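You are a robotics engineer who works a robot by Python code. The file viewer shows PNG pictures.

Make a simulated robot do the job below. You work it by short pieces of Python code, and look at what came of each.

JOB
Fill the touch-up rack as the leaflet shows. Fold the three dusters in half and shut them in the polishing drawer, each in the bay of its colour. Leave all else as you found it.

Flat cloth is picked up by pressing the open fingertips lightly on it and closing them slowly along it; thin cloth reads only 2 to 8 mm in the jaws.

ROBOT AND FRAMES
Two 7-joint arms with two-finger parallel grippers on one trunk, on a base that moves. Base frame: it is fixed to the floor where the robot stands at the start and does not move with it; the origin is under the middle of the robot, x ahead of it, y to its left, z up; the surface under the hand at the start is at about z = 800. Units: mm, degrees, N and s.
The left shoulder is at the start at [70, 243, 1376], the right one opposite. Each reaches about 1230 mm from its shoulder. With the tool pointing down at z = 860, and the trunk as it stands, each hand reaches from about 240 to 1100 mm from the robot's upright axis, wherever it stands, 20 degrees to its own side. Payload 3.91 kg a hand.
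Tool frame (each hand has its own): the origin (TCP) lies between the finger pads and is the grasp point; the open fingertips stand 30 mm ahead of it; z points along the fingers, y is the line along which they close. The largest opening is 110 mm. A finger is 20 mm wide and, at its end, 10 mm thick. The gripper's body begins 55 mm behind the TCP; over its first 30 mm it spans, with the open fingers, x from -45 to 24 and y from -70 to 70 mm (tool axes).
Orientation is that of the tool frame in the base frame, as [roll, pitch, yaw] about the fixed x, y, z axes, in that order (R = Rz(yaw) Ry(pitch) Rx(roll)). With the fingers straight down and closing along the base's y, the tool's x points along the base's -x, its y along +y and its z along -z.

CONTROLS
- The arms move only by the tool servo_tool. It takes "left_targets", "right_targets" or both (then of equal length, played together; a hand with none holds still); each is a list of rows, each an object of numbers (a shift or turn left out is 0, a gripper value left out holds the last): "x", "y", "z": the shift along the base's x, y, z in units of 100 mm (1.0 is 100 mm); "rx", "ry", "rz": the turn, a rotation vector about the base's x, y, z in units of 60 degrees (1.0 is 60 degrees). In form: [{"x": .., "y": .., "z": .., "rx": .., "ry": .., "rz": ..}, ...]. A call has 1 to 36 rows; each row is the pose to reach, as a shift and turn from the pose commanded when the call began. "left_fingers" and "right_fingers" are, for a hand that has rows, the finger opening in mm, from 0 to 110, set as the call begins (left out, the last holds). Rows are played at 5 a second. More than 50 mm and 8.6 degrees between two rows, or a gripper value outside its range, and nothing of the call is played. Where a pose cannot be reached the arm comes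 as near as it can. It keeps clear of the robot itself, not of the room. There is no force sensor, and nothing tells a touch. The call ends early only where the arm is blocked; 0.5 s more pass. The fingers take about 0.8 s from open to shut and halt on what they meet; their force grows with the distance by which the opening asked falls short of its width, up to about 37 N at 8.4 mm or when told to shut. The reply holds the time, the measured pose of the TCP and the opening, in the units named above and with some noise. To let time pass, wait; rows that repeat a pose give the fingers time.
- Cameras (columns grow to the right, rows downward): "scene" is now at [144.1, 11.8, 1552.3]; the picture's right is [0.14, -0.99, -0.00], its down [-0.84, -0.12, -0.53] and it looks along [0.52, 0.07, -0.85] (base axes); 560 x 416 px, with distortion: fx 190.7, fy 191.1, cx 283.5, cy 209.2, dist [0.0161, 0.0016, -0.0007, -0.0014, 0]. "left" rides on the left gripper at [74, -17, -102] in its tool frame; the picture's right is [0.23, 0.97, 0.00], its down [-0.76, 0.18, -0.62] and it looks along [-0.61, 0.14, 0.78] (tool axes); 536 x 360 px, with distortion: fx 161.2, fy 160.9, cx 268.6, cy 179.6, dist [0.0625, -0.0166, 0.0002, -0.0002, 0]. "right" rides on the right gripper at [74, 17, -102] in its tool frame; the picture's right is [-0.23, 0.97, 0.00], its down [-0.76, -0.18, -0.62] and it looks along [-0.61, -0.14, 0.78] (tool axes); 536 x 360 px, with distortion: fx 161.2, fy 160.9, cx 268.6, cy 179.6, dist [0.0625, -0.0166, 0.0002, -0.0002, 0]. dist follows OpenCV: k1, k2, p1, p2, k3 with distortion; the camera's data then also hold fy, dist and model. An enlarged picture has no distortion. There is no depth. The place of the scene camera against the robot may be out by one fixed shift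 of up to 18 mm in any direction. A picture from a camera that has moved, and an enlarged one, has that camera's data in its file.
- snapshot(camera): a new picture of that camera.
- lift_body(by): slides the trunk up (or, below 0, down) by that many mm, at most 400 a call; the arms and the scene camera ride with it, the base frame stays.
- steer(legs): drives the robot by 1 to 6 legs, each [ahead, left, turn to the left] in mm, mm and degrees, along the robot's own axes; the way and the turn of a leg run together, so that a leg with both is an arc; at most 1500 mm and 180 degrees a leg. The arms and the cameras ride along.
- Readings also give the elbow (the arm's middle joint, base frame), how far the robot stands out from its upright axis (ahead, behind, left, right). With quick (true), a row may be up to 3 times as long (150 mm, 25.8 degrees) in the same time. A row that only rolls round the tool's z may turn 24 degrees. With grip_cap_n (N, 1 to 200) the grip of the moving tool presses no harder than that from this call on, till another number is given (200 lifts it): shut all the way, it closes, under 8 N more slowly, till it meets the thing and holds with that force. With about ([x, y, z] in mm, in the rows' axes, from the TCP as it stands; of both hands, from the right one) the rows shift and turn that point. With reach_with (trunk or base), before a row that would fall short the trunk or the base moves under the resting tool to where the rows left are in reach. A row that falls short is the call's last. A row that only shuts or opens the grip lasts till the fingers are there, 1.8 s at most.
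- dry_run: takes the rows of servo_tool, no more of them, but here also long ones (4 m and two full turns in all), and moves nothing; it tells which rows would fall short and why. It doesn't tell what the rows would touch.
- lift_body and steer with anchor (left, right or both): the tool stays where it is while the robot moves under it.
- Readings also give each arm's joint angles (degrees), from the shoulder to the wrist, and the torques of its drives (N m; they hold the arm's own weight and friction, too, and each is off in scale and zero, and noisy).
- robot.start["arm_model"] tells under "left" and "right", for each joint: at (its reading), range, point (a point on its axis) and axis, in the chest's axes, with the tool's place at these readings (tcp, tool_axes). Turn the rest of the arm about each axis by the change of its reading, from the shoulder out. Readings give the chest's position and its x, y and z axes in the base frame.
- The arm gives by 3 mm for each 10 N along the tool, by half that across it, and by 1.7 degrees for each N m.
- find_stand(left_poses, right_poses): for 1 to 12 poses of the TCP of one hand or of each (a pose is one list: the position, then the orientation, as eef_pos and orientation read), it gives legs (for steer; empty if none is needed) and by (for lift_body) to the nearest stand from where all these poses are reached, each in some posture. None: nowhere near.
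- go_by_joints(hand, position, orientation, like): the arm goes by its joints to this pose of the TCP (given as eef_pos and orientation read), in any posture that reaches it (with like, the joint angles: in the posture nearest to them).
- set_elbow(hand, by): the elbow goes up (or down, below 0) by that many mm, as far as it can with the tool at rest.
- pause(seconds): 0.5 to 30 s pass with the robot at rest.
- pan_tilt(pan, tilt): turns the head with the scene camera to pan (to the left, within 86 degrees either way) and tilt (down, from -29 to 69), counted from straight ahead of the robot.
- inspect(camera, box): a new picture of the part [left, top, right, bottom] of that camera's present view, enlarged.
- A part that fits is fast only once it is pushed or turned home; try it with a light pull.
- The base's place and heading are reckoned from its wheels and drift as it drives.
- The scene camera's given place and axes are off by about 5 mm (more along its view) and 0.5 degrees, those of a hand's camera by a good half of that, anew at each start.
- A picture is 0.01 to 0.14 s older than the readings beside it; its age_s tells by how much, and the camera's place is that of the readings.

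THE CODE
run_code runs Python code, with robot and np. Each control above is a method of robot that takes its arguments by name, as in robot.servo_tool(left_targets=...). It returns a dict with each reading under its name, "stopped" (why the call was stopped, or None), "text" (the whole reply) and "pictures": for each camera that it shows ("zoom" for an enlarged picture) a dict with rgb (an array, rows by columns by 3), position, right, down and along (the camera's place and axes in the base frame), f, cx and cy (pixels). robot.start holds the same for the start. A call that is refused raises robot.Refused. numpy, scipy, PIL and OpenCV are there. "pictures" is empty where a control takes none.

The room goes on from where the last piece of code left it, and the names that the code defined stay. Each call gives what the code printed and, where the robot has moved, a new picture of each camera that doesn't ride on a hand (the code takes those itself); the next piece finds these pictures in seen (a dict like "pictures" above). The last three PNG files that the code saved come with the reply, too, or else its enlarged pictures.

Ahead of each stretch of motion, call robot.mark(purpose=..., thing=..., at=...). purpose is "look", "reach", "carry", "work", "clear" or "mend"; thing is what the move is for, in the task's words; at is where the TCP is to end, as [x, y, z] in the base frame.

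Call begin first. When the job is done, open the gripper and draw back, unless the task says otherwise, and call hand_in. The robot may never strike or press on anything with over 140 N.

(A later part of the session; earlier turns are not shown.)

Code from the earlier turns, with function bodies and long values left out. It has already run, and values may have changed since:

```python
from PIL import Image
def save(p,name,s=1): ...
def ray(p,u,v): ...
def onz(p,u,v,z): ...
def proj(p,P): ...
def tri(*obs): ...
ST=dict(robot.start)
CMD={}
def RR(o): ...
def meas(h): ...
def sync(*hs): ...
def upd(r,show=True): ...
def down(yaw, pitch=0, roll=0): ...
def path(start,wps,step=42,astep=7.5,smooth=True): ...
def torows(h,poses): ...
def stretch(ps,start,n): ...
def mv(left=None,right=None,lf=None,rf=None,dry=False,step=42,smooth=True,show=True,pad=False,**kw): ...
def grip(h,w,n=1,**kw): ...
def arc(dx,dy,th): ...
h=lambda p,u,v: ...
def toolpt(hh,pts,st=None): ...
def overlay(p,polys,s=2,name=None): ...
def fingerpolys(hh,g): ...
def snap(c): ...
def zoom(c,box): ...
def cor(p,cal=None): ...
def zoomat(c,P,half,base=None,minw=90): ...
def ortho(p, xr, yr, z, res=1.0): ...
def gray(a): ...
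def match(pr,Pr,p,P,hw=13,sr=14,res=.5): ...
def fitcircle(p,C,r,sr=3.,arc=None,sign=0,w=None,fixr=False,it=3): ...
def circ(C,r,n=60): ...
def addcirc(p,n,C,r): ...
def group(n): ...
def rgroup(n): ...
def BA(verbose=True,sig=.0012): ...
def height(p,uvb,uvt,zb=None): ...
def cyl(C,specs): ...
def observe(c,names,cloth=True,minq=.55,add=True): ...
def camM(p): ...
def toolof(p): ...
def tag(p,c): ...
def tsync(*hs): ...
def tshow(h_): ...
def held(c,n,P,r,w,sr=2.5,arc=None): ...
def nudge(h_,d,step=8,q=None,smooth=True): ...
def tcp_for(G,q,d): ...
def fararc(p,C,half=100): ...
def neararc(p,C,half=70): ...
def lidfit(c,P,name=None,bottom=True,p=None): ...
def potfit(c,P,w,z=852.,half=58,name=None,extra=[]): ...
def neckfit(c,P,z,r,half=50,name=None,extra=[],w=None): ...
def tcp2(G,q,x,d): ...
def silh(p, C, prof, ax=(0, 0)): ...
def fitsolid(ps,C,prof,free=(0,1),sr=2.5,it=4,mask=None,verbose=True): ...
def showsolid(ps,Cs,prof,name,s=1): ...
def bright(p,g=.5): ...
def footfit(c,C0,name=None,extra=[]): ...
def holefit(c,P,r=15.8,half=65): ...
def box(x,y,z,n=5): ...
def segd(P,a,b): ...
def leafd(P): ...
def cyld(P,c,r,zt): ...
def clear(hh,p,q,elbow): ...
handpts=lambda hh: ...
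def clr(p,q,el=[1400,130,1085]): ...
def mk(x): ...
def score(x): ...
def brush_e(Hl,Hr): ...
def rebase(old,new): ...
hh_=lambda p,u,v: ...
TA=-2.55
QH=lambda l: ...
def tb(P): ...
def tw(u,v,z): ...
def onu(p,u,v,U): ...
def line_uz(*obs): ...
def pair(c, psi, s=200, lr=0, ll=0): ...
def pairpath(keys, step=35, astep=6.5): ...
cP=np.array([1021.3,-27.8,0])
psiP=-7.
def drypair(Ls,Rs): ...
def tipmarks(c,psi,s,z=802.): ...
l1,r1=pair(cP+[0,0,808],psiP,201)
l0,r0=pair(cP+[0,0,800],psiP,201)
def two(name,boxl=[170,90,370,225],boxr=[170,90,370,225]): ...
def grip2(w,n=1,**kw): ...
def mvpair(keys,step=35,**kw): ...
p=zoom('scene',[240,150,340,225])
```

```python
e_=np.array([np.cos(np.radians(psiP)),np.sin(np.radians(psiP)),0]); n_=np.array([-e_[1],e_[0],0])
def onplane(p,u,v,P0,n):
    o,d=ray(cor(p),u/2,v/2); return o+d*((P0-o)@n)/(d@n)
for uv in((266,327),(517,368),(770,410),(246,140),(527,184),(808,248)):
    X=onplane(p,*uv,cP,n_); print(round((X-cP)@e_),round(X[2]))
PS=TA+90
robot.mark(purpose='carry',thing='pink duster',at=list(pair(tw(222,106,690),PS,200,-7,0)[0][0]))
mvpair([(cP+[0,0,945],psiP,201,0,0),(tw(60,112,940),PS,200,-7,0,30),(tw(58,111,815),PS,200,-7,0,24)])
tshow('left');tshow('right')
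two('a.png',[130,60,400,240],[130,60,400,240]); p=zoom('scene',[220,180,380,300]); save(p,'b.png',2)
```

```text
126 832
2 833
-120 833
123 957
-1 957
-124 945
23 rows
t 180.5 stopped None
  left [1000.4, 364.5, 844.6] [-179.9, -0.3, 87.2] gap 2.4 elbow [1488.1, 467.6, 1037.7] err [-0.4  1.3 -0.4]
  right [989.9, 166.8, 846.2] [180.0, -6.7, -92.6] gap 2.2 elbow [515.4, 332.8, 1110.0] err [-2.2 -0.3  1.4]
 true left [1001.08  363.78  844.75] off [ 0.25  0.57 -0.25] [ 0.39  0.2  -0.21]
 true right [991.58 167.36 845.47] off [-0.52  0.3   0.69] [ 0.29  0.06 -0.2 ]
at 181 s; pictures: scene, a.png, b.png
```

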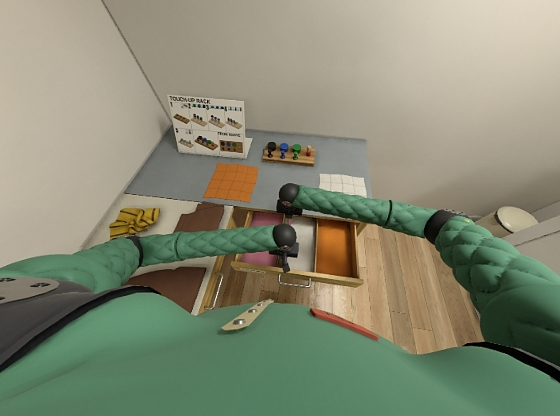

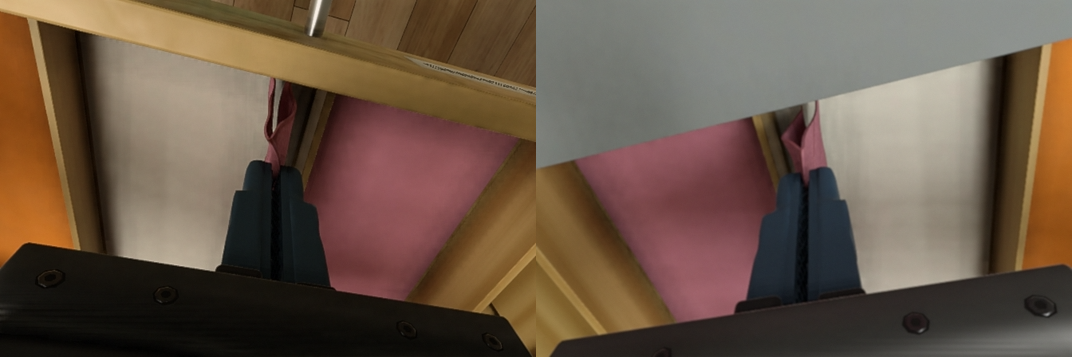

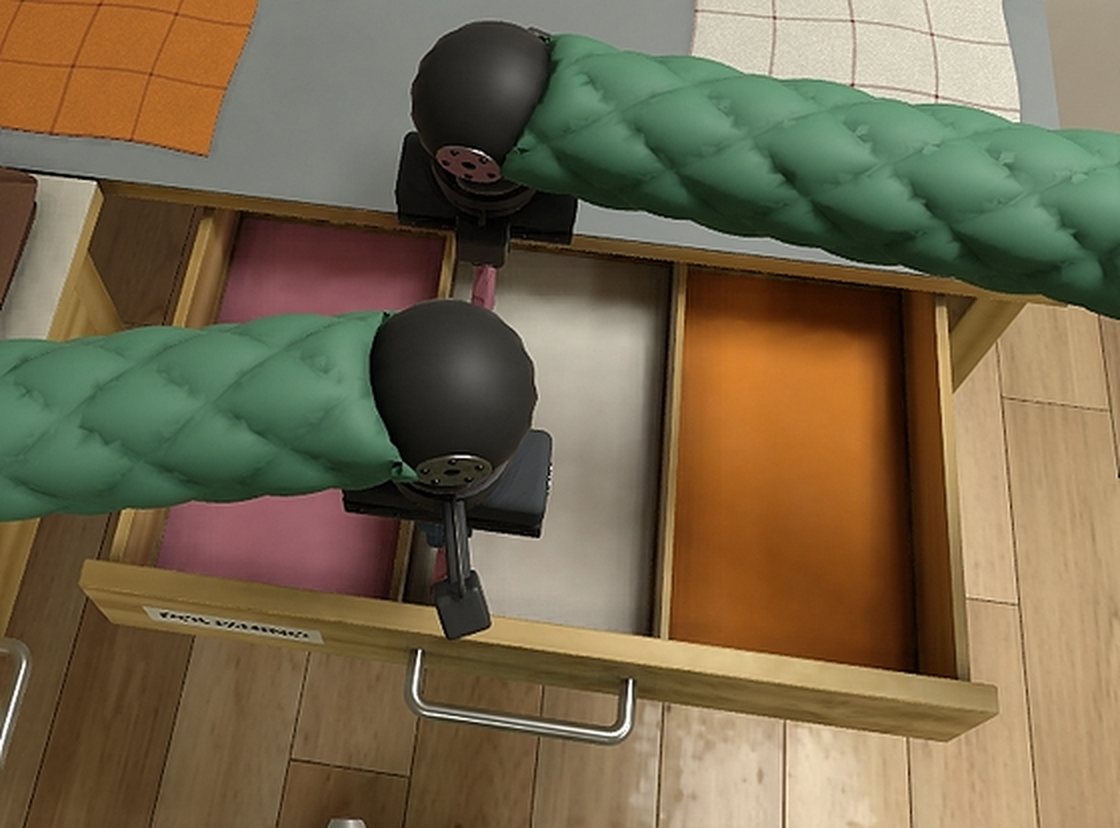

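```python
mvpair([(tw(58,111,815),PS,200,-7,0),(tw(128,109,792),PS,200,-7,0,20),(tw(188,107,738),PS,200,-7,0,18),(tw(216,106,705),PS,200,-7,0,12),(tw(230,106,690),PS,200,-7,0,8)])
tshow('left');tshow('right')
save(snap('left'),'a.png',2); save(snap('right'),'c.png',2); p=zoom('scene',[220,190,330,275]); save(p,'b.png',2)
```

```text
18 rows
t 185.0 stopped None
  left [1171.6, 351.9, 719.4] [-179.9, 0.1, 87.2] gap 2.4 elbow [1596.3, 533.9, 1104.7] err [-0.8  1.3 -0.6]
  right [1161.4, 153.7, 719.2] [179.8, -7.1, -92.7] gap 2.2 elbow [703.5, 329.0, 1053.6] err [-2.3 -0.7 -0.6]
 true left [1171.49  351.04  720.41] off [-0.95  0.48  0.41] [-0.1   0.07 -0.06]
 true right [1162.42  153.87  719.06] off [-1.28 -0.55 -0.71] [-0.05  0.2  -0.31]
at 185 s; pictures: scene, a.png, c.png, b.png
```

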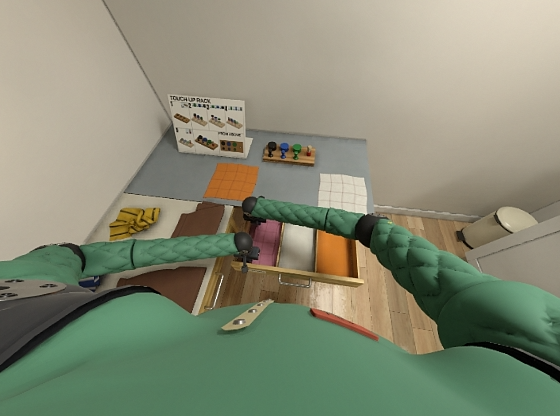

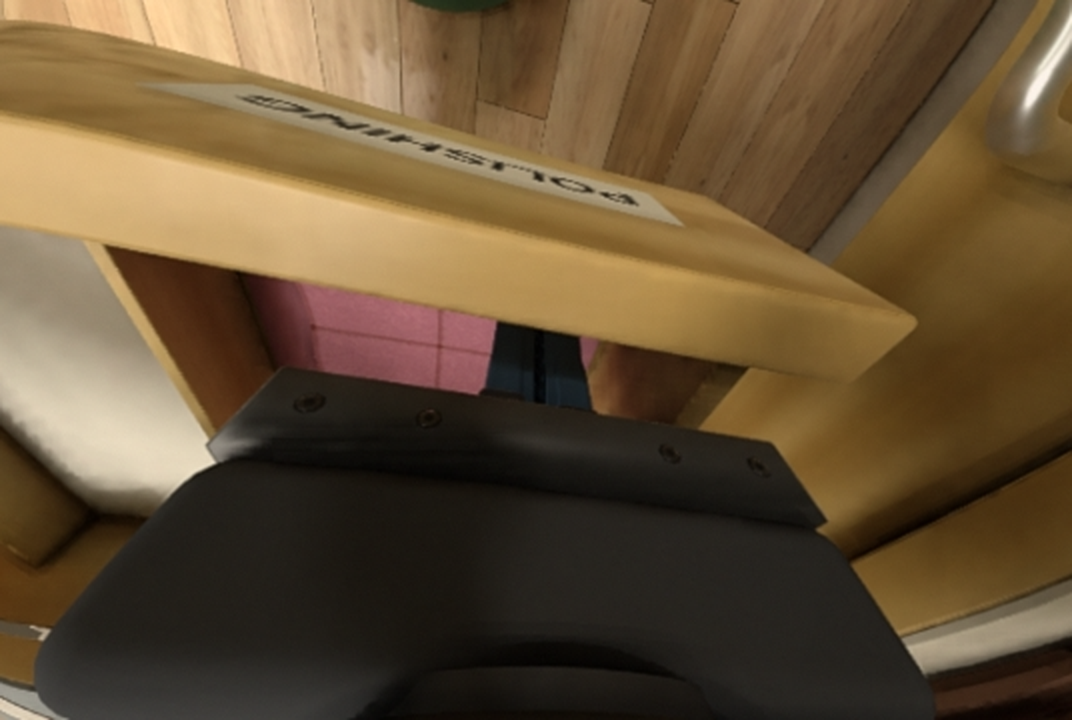

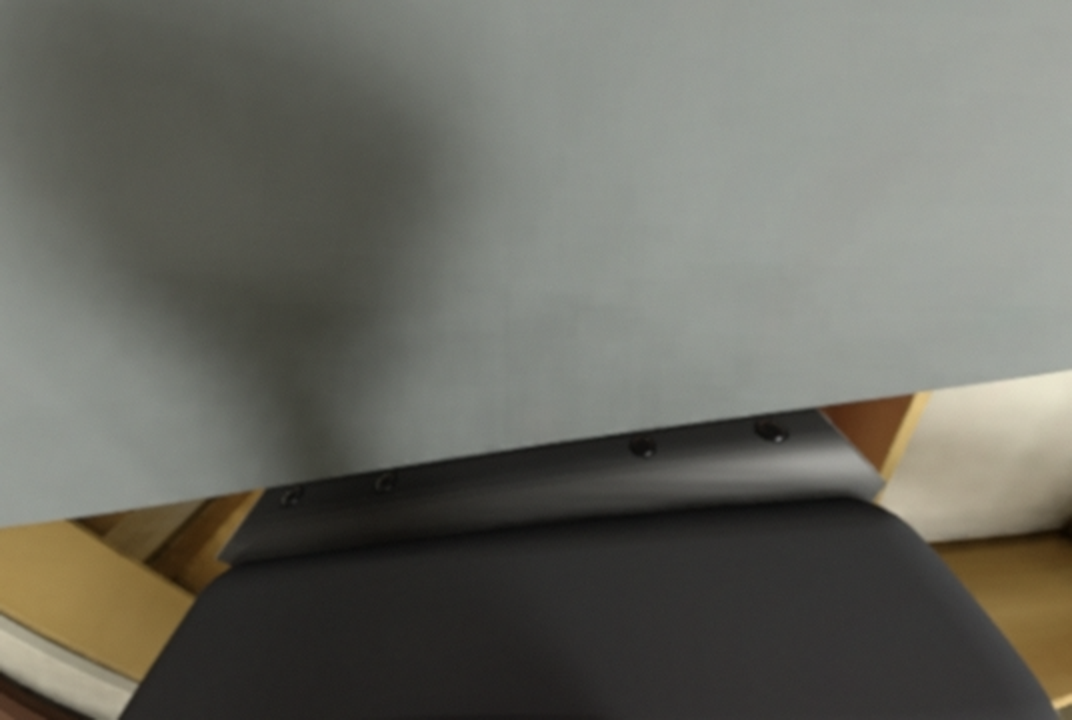

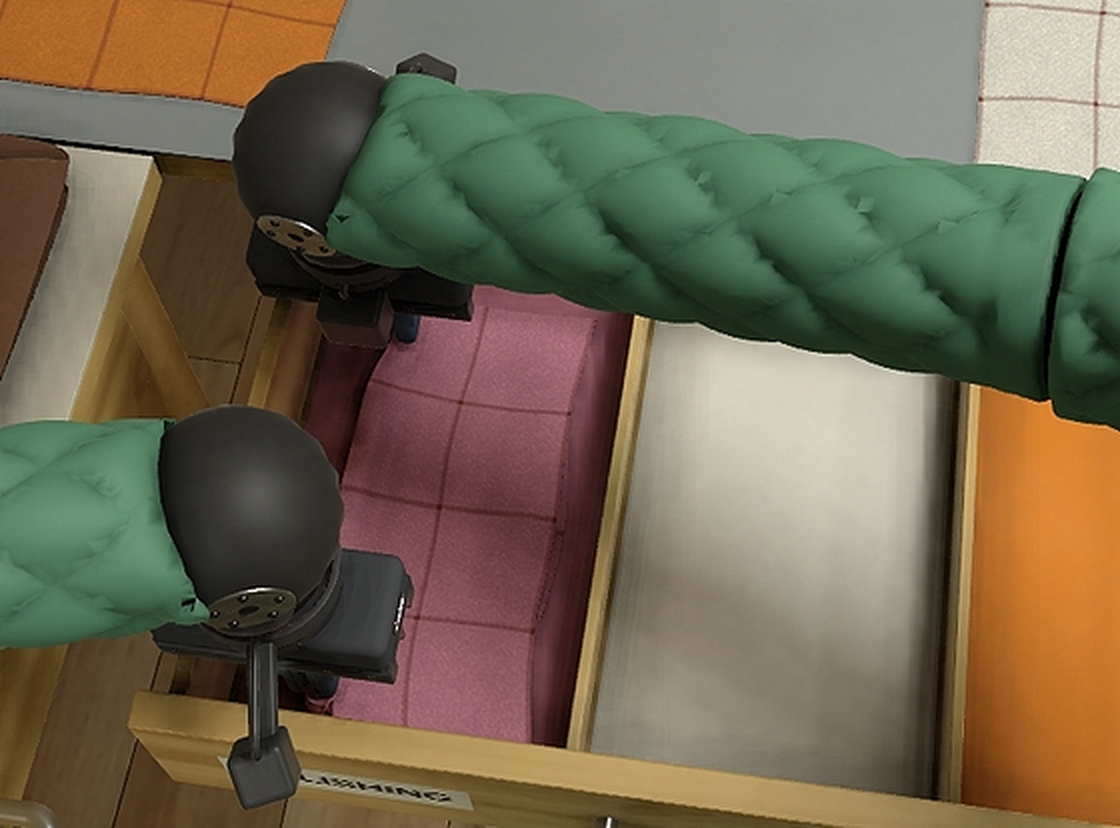

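```python
po=zoomat('scene',[1323,-45,802],140); Image.fromarray(ortho(po,(1170,1490),(-200,120),802.,.5)).save('c.png')
robot.mark(purpose='clear',thing='pink duster',at=list(pair(tw(228,108,850),PS,200,-7,0)[0][0]))
grip2(28,grip_cap_n=200)
mvpair([(tw(230,106,690),PS,200,-7,0),(tw(231,106,720),PS,200,-7,0,12),(tw(230,110,830),PS,200,-7,0,35)],show=False)
bl=snap('left'); br=snap('right'); save(bl,'a.png',2); save(zoom('scene',[220,190,330,275]),'b.png',2)
```

```text
grip 28 -> 28.1 28.1 None 185.8
9 rows
at 188 s; pictures: scene, c.png, a.png, b.png
```

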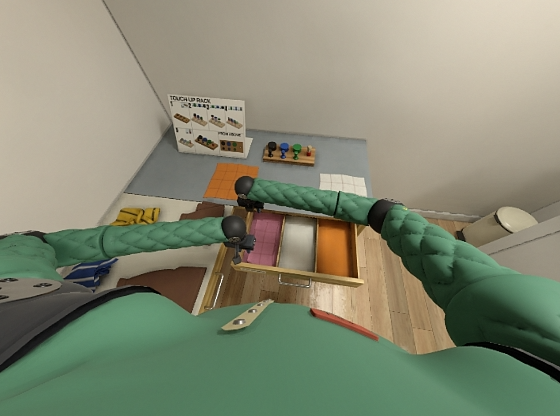

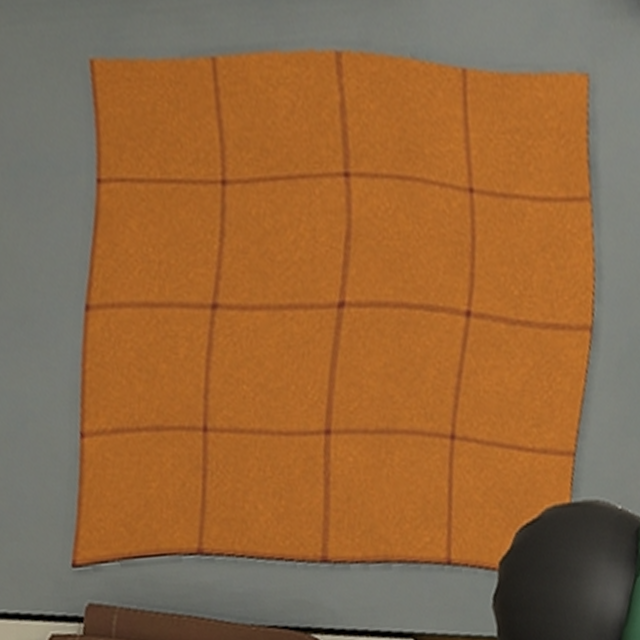

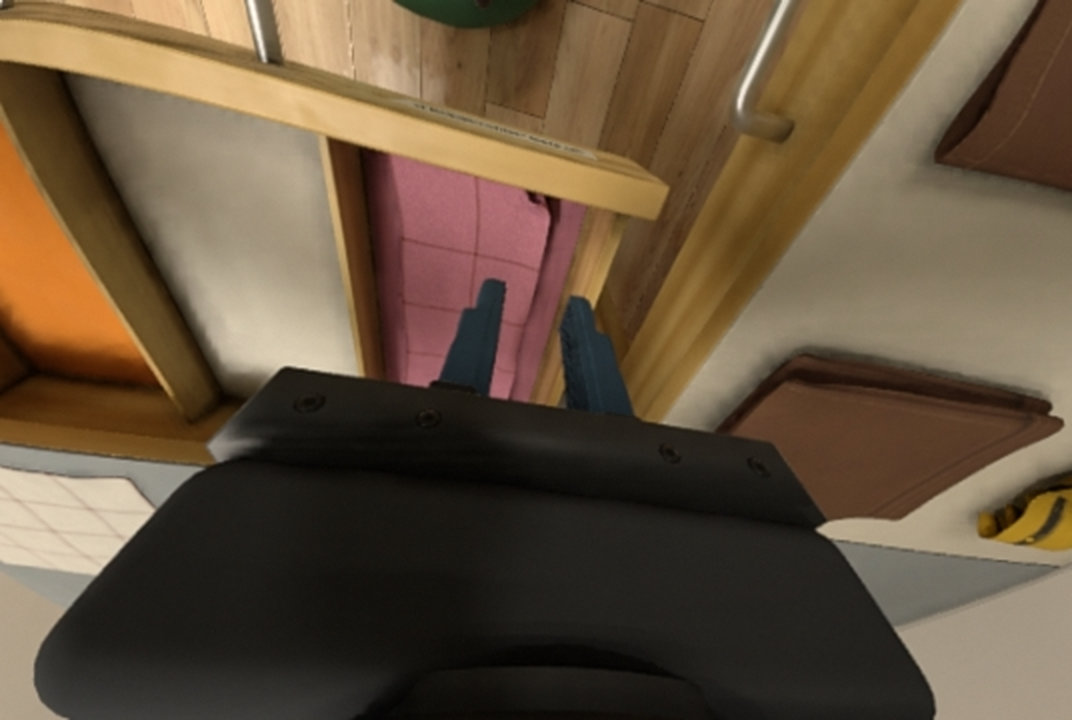

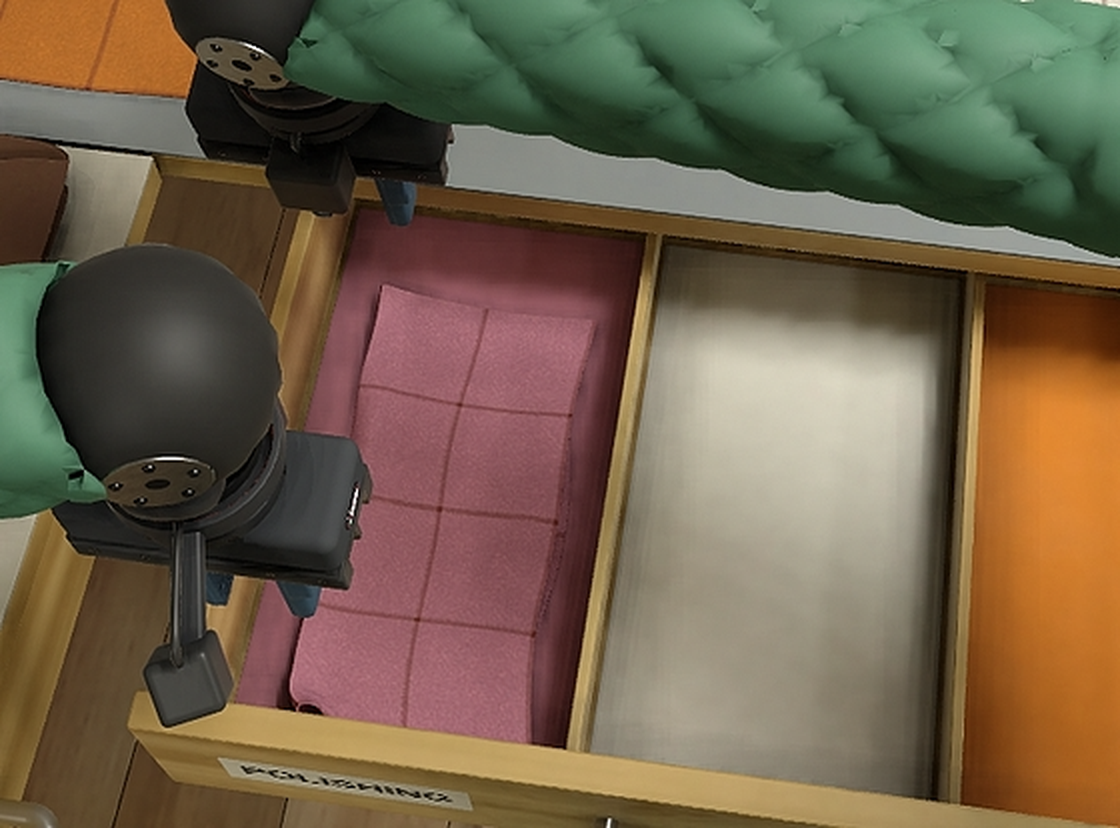

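```python
save(zoom('left',[170,60,300,150]),'a.png',2)
cO=np.array([1320.3,-43.3,0]); psiO=-1.9; sO=202.5; PS2=TA-90
k1=[(tw(230,110,830),PS,200,-7,0),(tw(255,50,885),PS-25,200,-4,0),(cO+[-10,30,880],psiO+10,sO,0,0),(cO+[0,0,835],psiO,sO,0,0,22)]
k2=[(cO+[0,0,835],psiO,sO,0,0),(cO+[0,0,945],psiO,sO,0,0),(tw(-58,112,940),PS2,200,0,-7),(tw(-58,111,815),PS2,200,0,-7),(tw(-230,106,690),PS2,200,0,-7)]
L1,R1=pairpath(k1); L2,R2=pairpath(k2); drypair(L1+L2,R1+R2); print(len(L1))
```

```text
55 every row is in reach
19
at 188 s; pictures: scene, a.png
```

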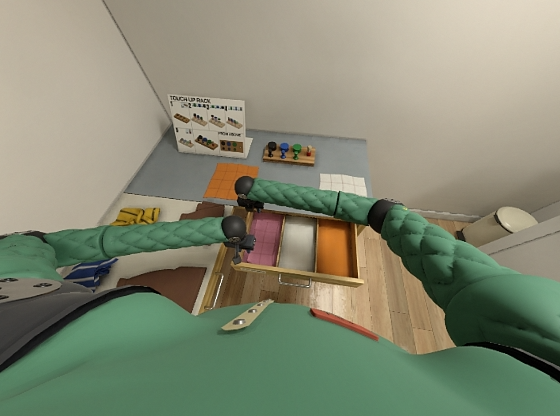

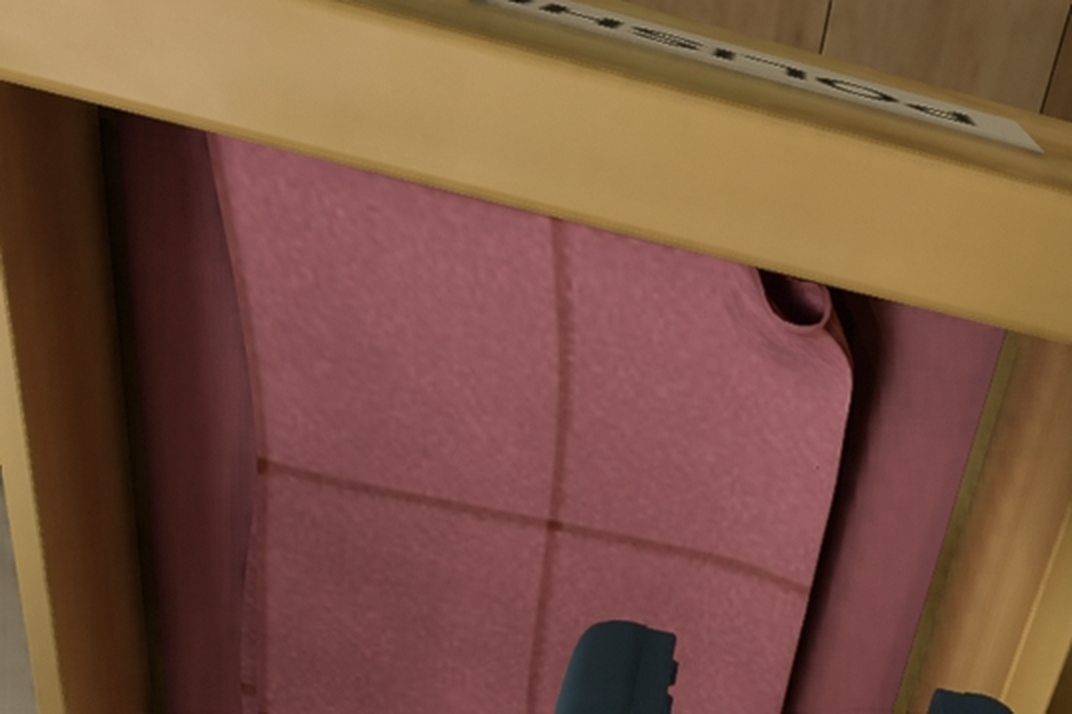

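```python
a=zoom('left',[245,80,305,120]); s_=zoom('scene',[235,248,275,278]); save(a,'a.png',2); save(s_,'b.png',2)
```

```text
at 188 s; pictures: a.png, b.png
```

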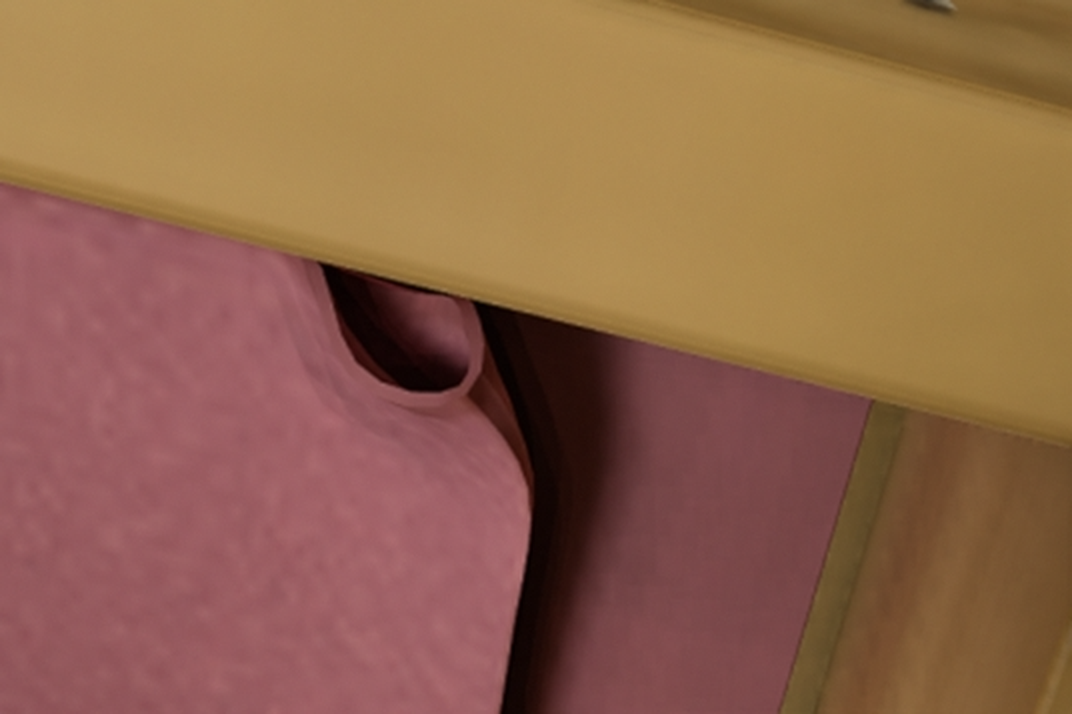

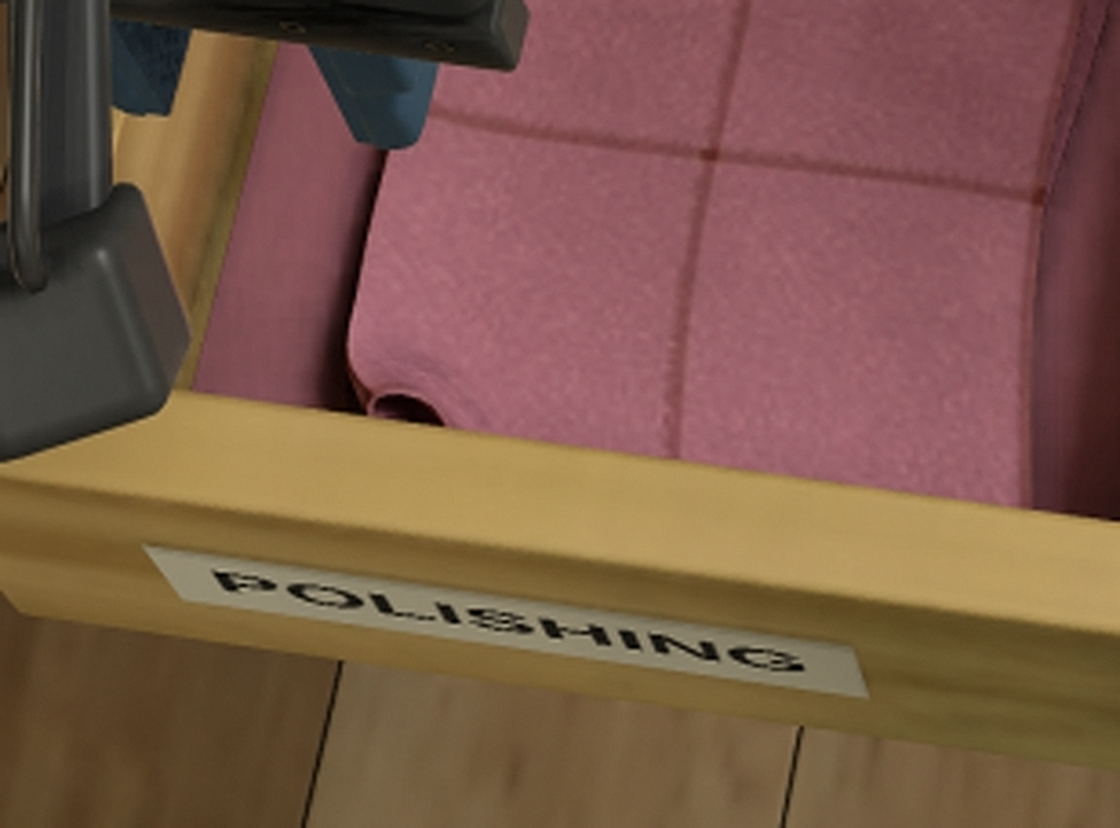

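```python
X,e=tri(hh_(a,422,394),hh_(s_,401,393)); print(tb(X),e)
robot.mark(purpose='reach',thing='orange duster',at=list(pair(cO+[0,0,801],psiO,sO)[0][0]))
mvpair(k1,lf=50,rf=50); tshow('left'); tshow('right')
bl=snap('left');br=snap('right')
W=Image.new('RGB',(1072,360)); W.paste(overlay(cor(bl),tipmarks(cO,psiO,sO),1),(0,0)); W.paste(overlay(cor(br),tipmarks(cO,psiO,sO),1),(536,0)); W.save('a.png')
```

```text
[227.9 222.5 696.1] [0.5, 0.5]
19 rows
t 192.8 stopped None
  left [1420.3, -47.3, 862.8] [-180.0, 0.3, -1.8] gap 50.3 elbow [1610.4, 392.7, 1233.4] err [-1.2 -0.6 -2.2]
  right [1218.3, -40.7, 864.8] [-179.9, -0.1, 178.3] gap 50.1 elbow [839.9, 293.3, 1110.9] err [-0.8 -0.8 -0.2]
 true left [1420.8   -45.61  865.45] off [-0.7   1.05  0.45] [0.   0.35 0.13]
 true right [1217.94  -40.74  865.83] off [-1.17 -0.8   0.83] [-0.08  0.15  0.03]
at 193 s; pictures: scene, a.png
```

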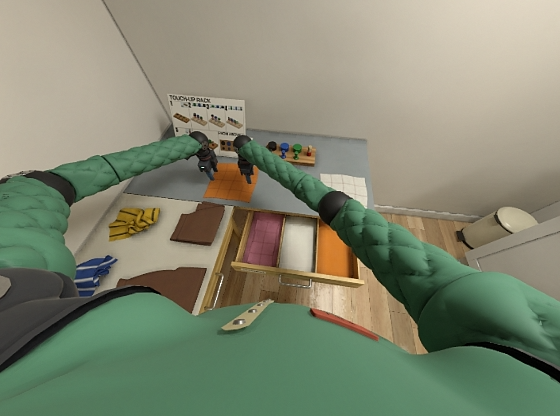

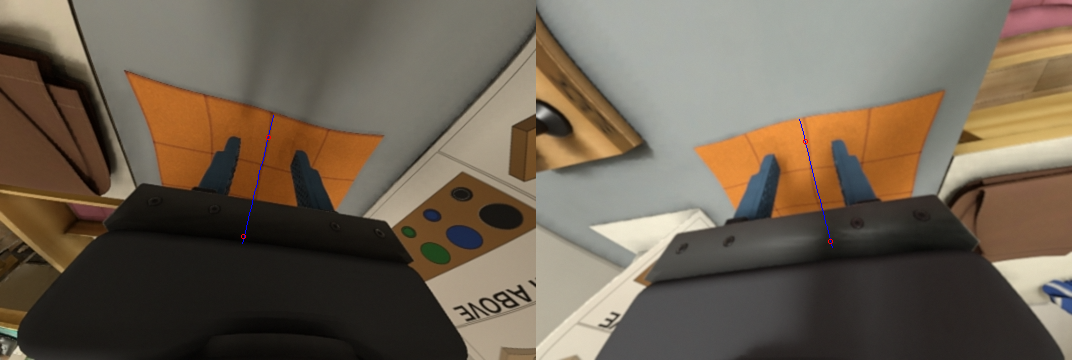

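```python
tq=(ST['left_joint torques'],ST['right_joint torques'])
l1,r1=pair(cO+[0,0,808],psiO,sO); l0,r0=pair(cO+[0,0,799.6],psiO,sO)
mv(left=[l1+(14,),l0+(4,)],right=[r1+(14,),r0+(4,)],show=False); tl=tshow('left')[0]; tr=tshow('right')[0]
print(np.array(ST['left_joint torques'])-tq[0],np.array(ST['right_joint torques'])-tq[1])
assert max(tl[2],tr[2])<834
robot.mark(purpose='work',thing='orange duster (pinch its middle line)',at=list(l0[0]))
grip2(0,grip_cap_n=7)
two('a.png'); save(zoom('scene',[190,150,280,215]),'b.png',2)
```

```text
true left [1419.04  -46.28  831.67] off [-2.46  0.38  2.07] [0.06 0.22 0.19]
 true right [1219.09  -40.22  832.13] off [-0.02 -0.28  2.53] [0.01 0.13 0.07]
[-3.9 -0.6 -3.8 -3.  -0.2 -0.  -0.1] [-2.4  0.3 -1.5 -2.2 -0.1  0.3 -0.1]
grip 0 -> 2.1 10.6 None 198.7
at 199 s; pictures: scene, a.png, b.png
```

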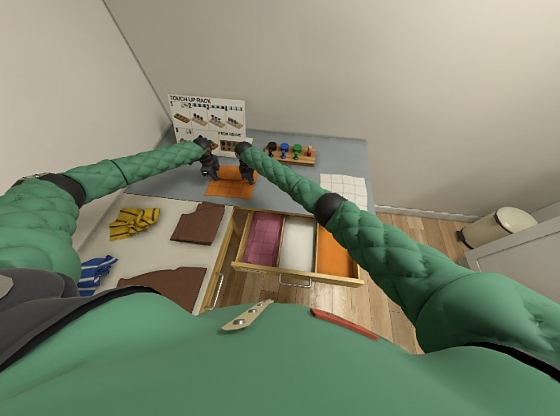

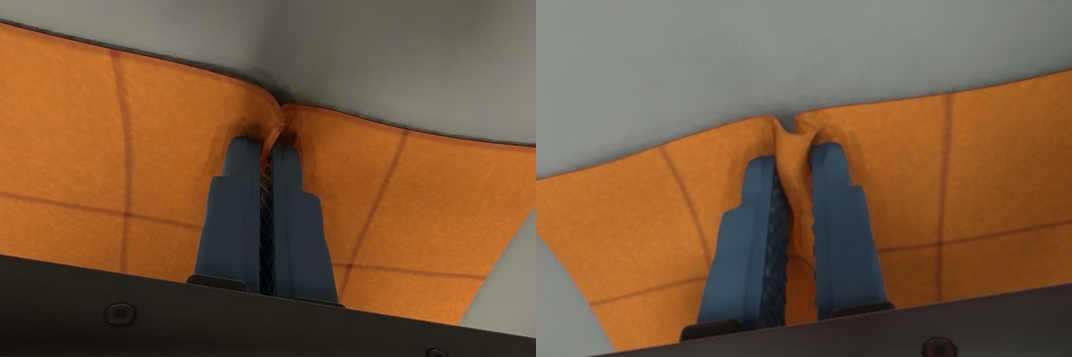

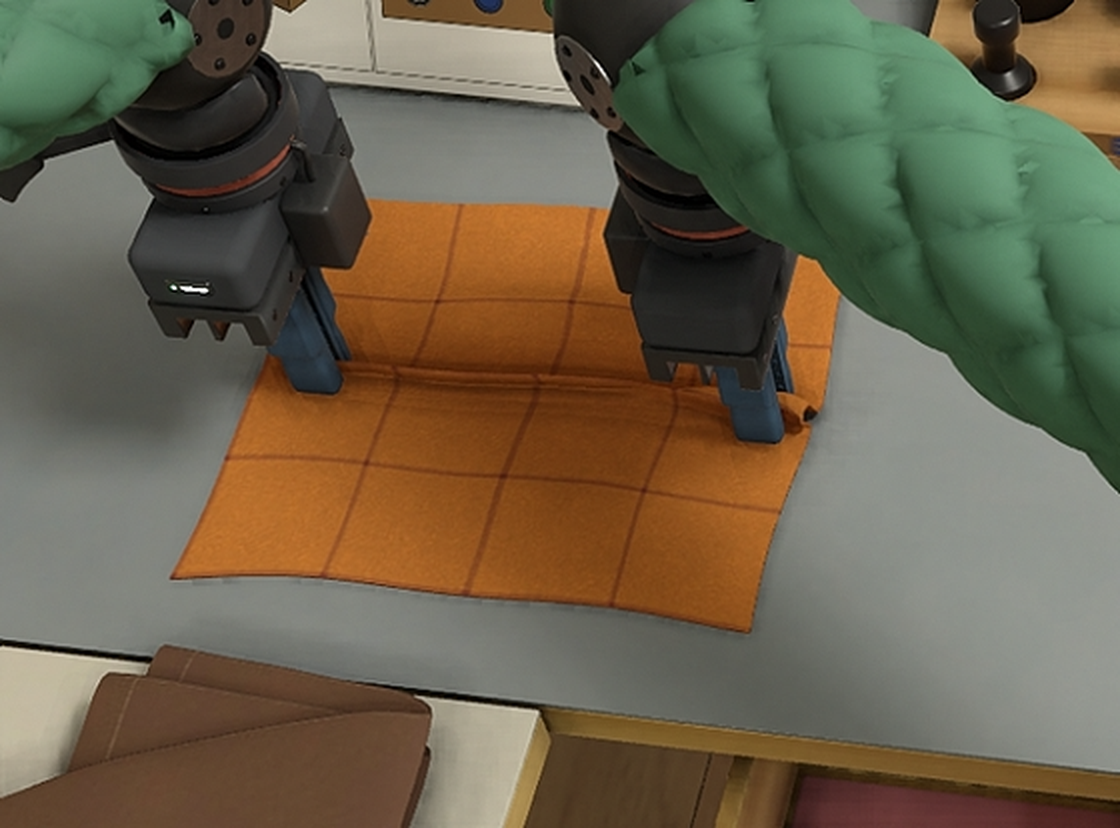

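```python
grip2(0,grip_cap_n=20); two('a.png')
if max(ST['left_finger_gap'],ST['right_finger_gap'])<8.5:
    robot.mark(purpose='work',thing='orange duster (fold in half)',at=list(pair(cO+[0,0,945],psiO,sO)[0][0]))
    mvpair([(cO+[0,0,799.6],psiO,sO,0,0),(cO+[0,0,815],psiO,sO,0,0,8),(cO+[0,0,945],psiO,sO,0,0,24)])
    two('c.png',[130,60,400,240],[130,60,400,240]); p=zoom('scene',[180,135,280,210]); save(p,'b.png',2)
```

```text
grip 0 -> 2.2 9.3 None 199.5
at 200 s; pictures: scene, a.png
```

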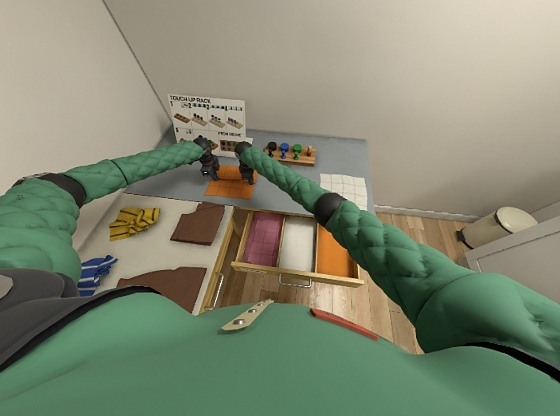

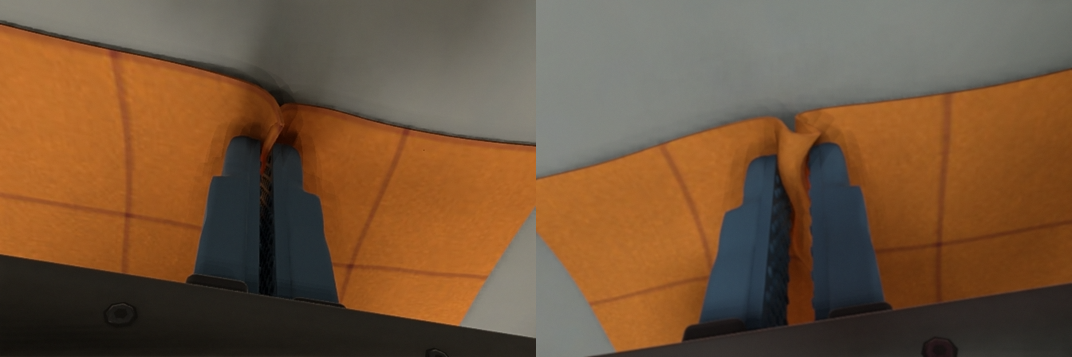

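```python
robot.mark(purpose='work',thing='orange duster (fold in half)',at=list(pair(cO+[0,0,945],psiO,sO)[0][0]))
mvpair([(cO+[0,0,799.6],psiO,sO,0,0),(cO+[0,0,812],psiO,sO,0,0,6),(cO+[0,0,845],psiO,sO,0,0,16)])
two('a.png'); save(zoom('scene',[190,150,280,215]),'b.png',2)
```

```text
8 rows
t 202.1 stopped None
  left [1421.2, -46.5, 874.2] [180.0, 0.1, -2.2] gap 2.2 elbow [1613.2, 395.2, 1236.1] err [-0.3  0.2 -0.8]
  right [1217.7, -39.2, 875.3] [179.6, -0.3, 178.3] gap 9.2 elbow [835.7, 294.6, 1111.0] err [-1.4  0.7  0.3]
at 202 s; pictures: scene, a.png, b.png
```

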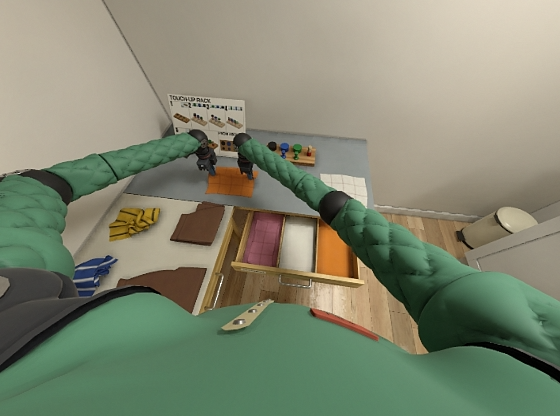

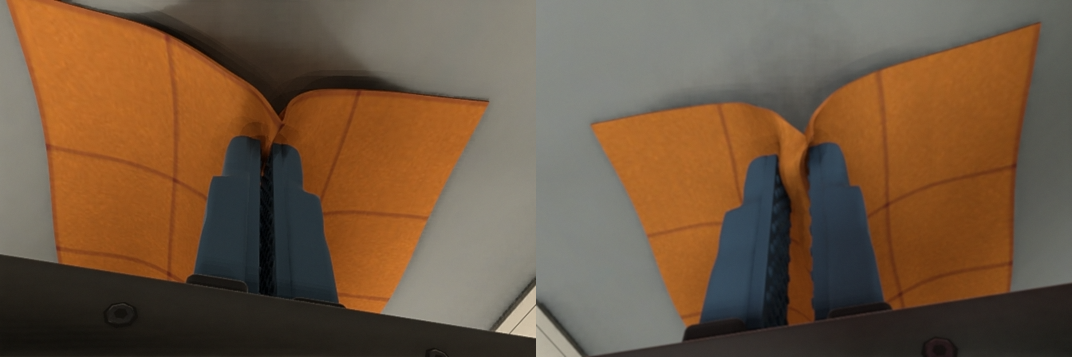

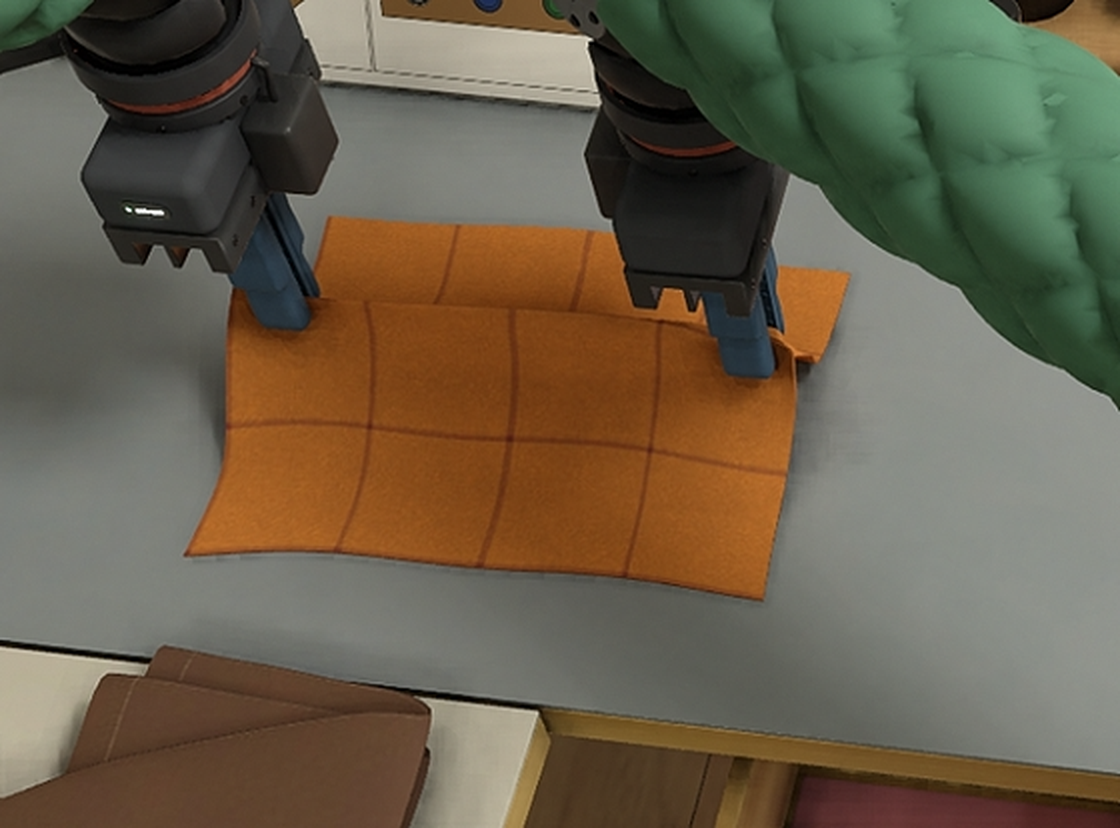

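```python
mvpair([(cO+[0,0,845],psiO,sO,0,0),(cO+[0,0,945],psiO,sO,0,0,24)])
two('a.png',[130,60,400,240],[130,60,400,240]); p=zoom('scene',[180,135,280,210]); save(p,'b.png',2)
```

```text
7 rows
t 204.0 stopped None
  left [1422.0, -45.5, 974.3] [180.0, 0.1, -2.2] gap 2.2 elbow [1636.6, 401.5, 1278.8] err [ 0.5  1.2 -0.7]
  right [1218.5, -41.1, 975.5] [179.6, -0.3, 178.4] gap 9.2 elbow [815.6, 272.3, 1136.2] err [-0.6 -1.2  0.5]
at 205 s; pictures: scene, a.png, b.png
```

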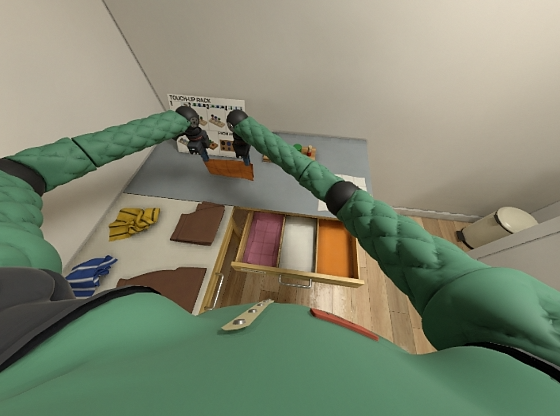

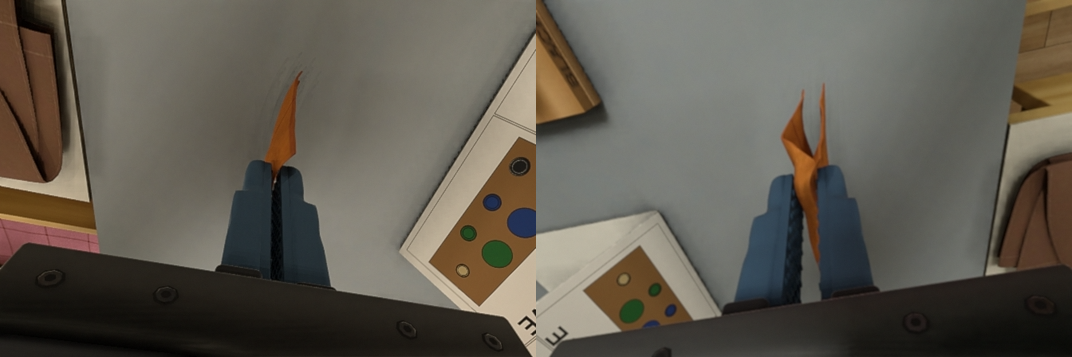

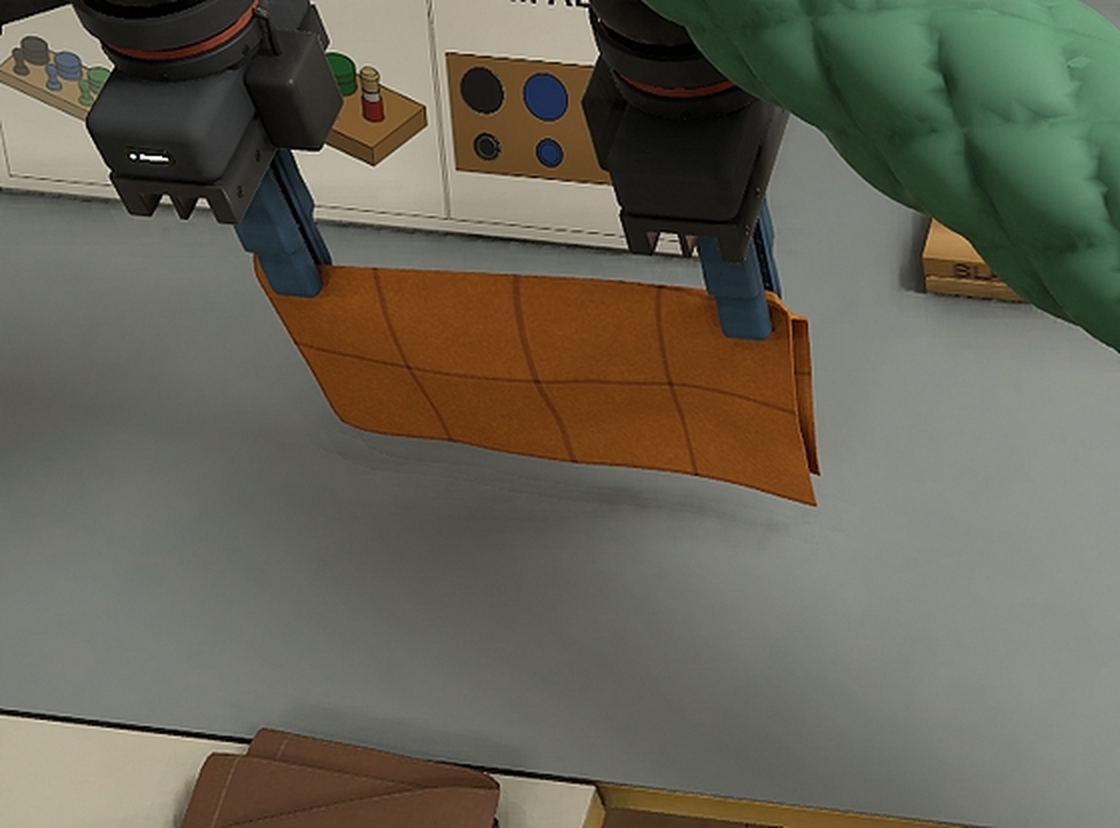

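```python
robot.mark(purpose='carry',thing='orange duster',at=list(pair(tw(-230,106,690),PS2,sO,0,-7)[0][0]))
mvpair([(cO+[0,0,945],psiO,sO,0,0),(tw(-58,112,940),PS2,sO,0,-7,34),(tw(-58,111,815),PS2,sO,0,-7,24)])
two('a.png',[130,60,400,240],[130,60,400,240]); p=zoom('scene',[230,180,390,300]); save(p,'b.png',2)
```

```text
28 rows
t 211.6 stopped None
  left [874.8, 171.6, 845.6] [179.8, -6.8, -92.4] gap 2.2 elbow [1364.6, 261.7, 1141.9] err [-1.4  0.6  0.8]
  right [883.7, 369.0, 846.1] [179.8, 0.0, 87.7] gap 8.7 elbow [403.7, 521.5, 1046.1] err [-1.3 -0.6  1.1]
at 212 s; pictures: scene, a.png, b.png
```

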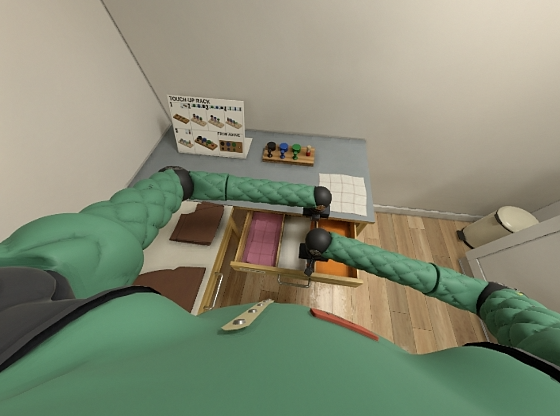

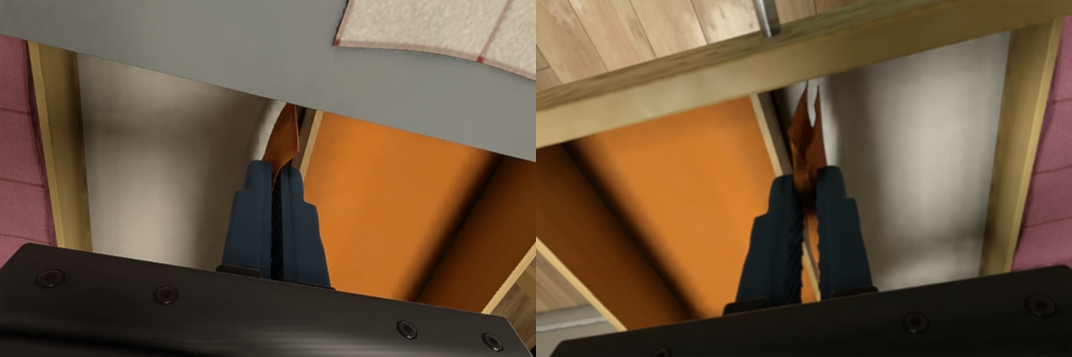

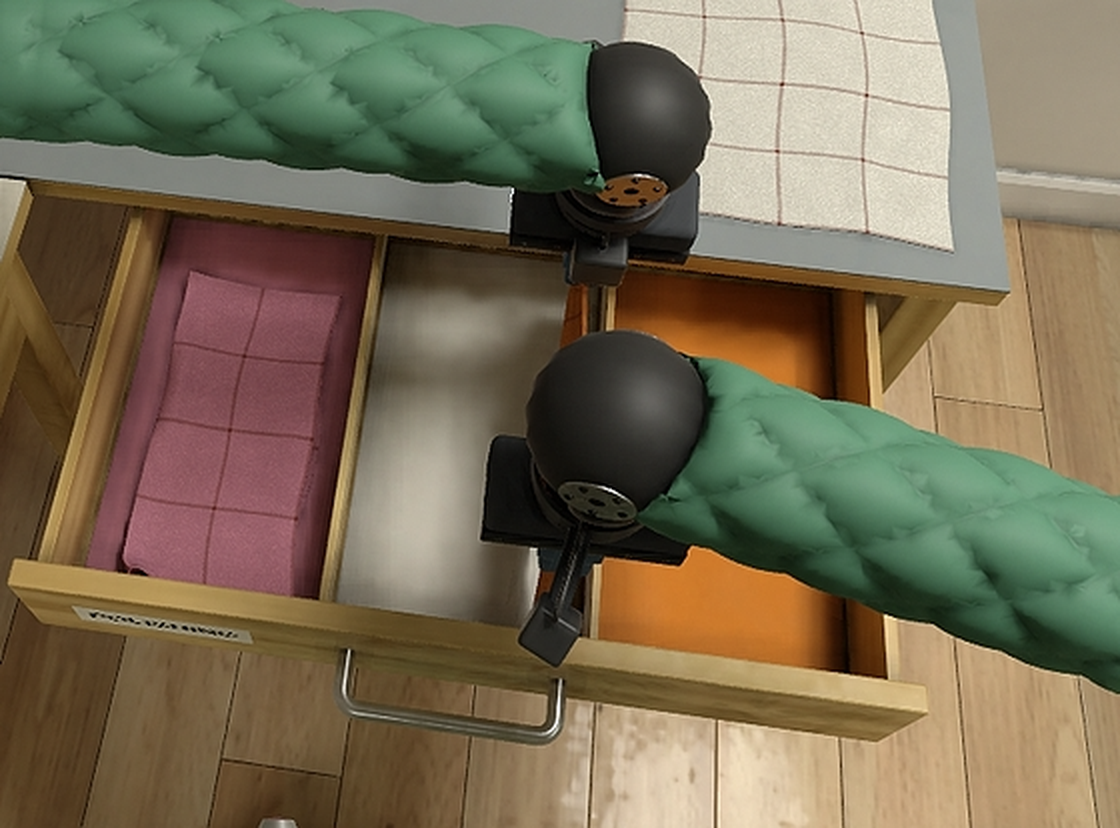

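```python
mvpair([(tw(-58,111,815),PS2,sO,0,-7),(tw(-128,109,792),PS2,sO,0,-7,20),(tw(-188,108,738),PS2,sO,0,-7,18),(tw(-215,107,705),PS2,sO,0,-7,12),(tw(-229,107,690),PS2,sO,0,-7,8)])
save(snap('right'),'a.png',2); p=zoom('scene',[280,200,390,290]); save(p,'b.png',2)
```

```text
18 rows
t 215.7 stopped None
  left [704.1, 174.9, 719.1] [179.9, -6.9, -92.4] gap 2.4 elbow [1174.8, 288.2, 1075.7] err [-1.   0.3 -0.7]
  right [711.6, 373.0, 719.6] [179.8, 0.0, 87.7] gap 8.6 elbow [307.3, 590.4, 1112.6] err [-2.4 -0.2 -0.4]
at 216 s; pictures: scene, a.png, b.png
```

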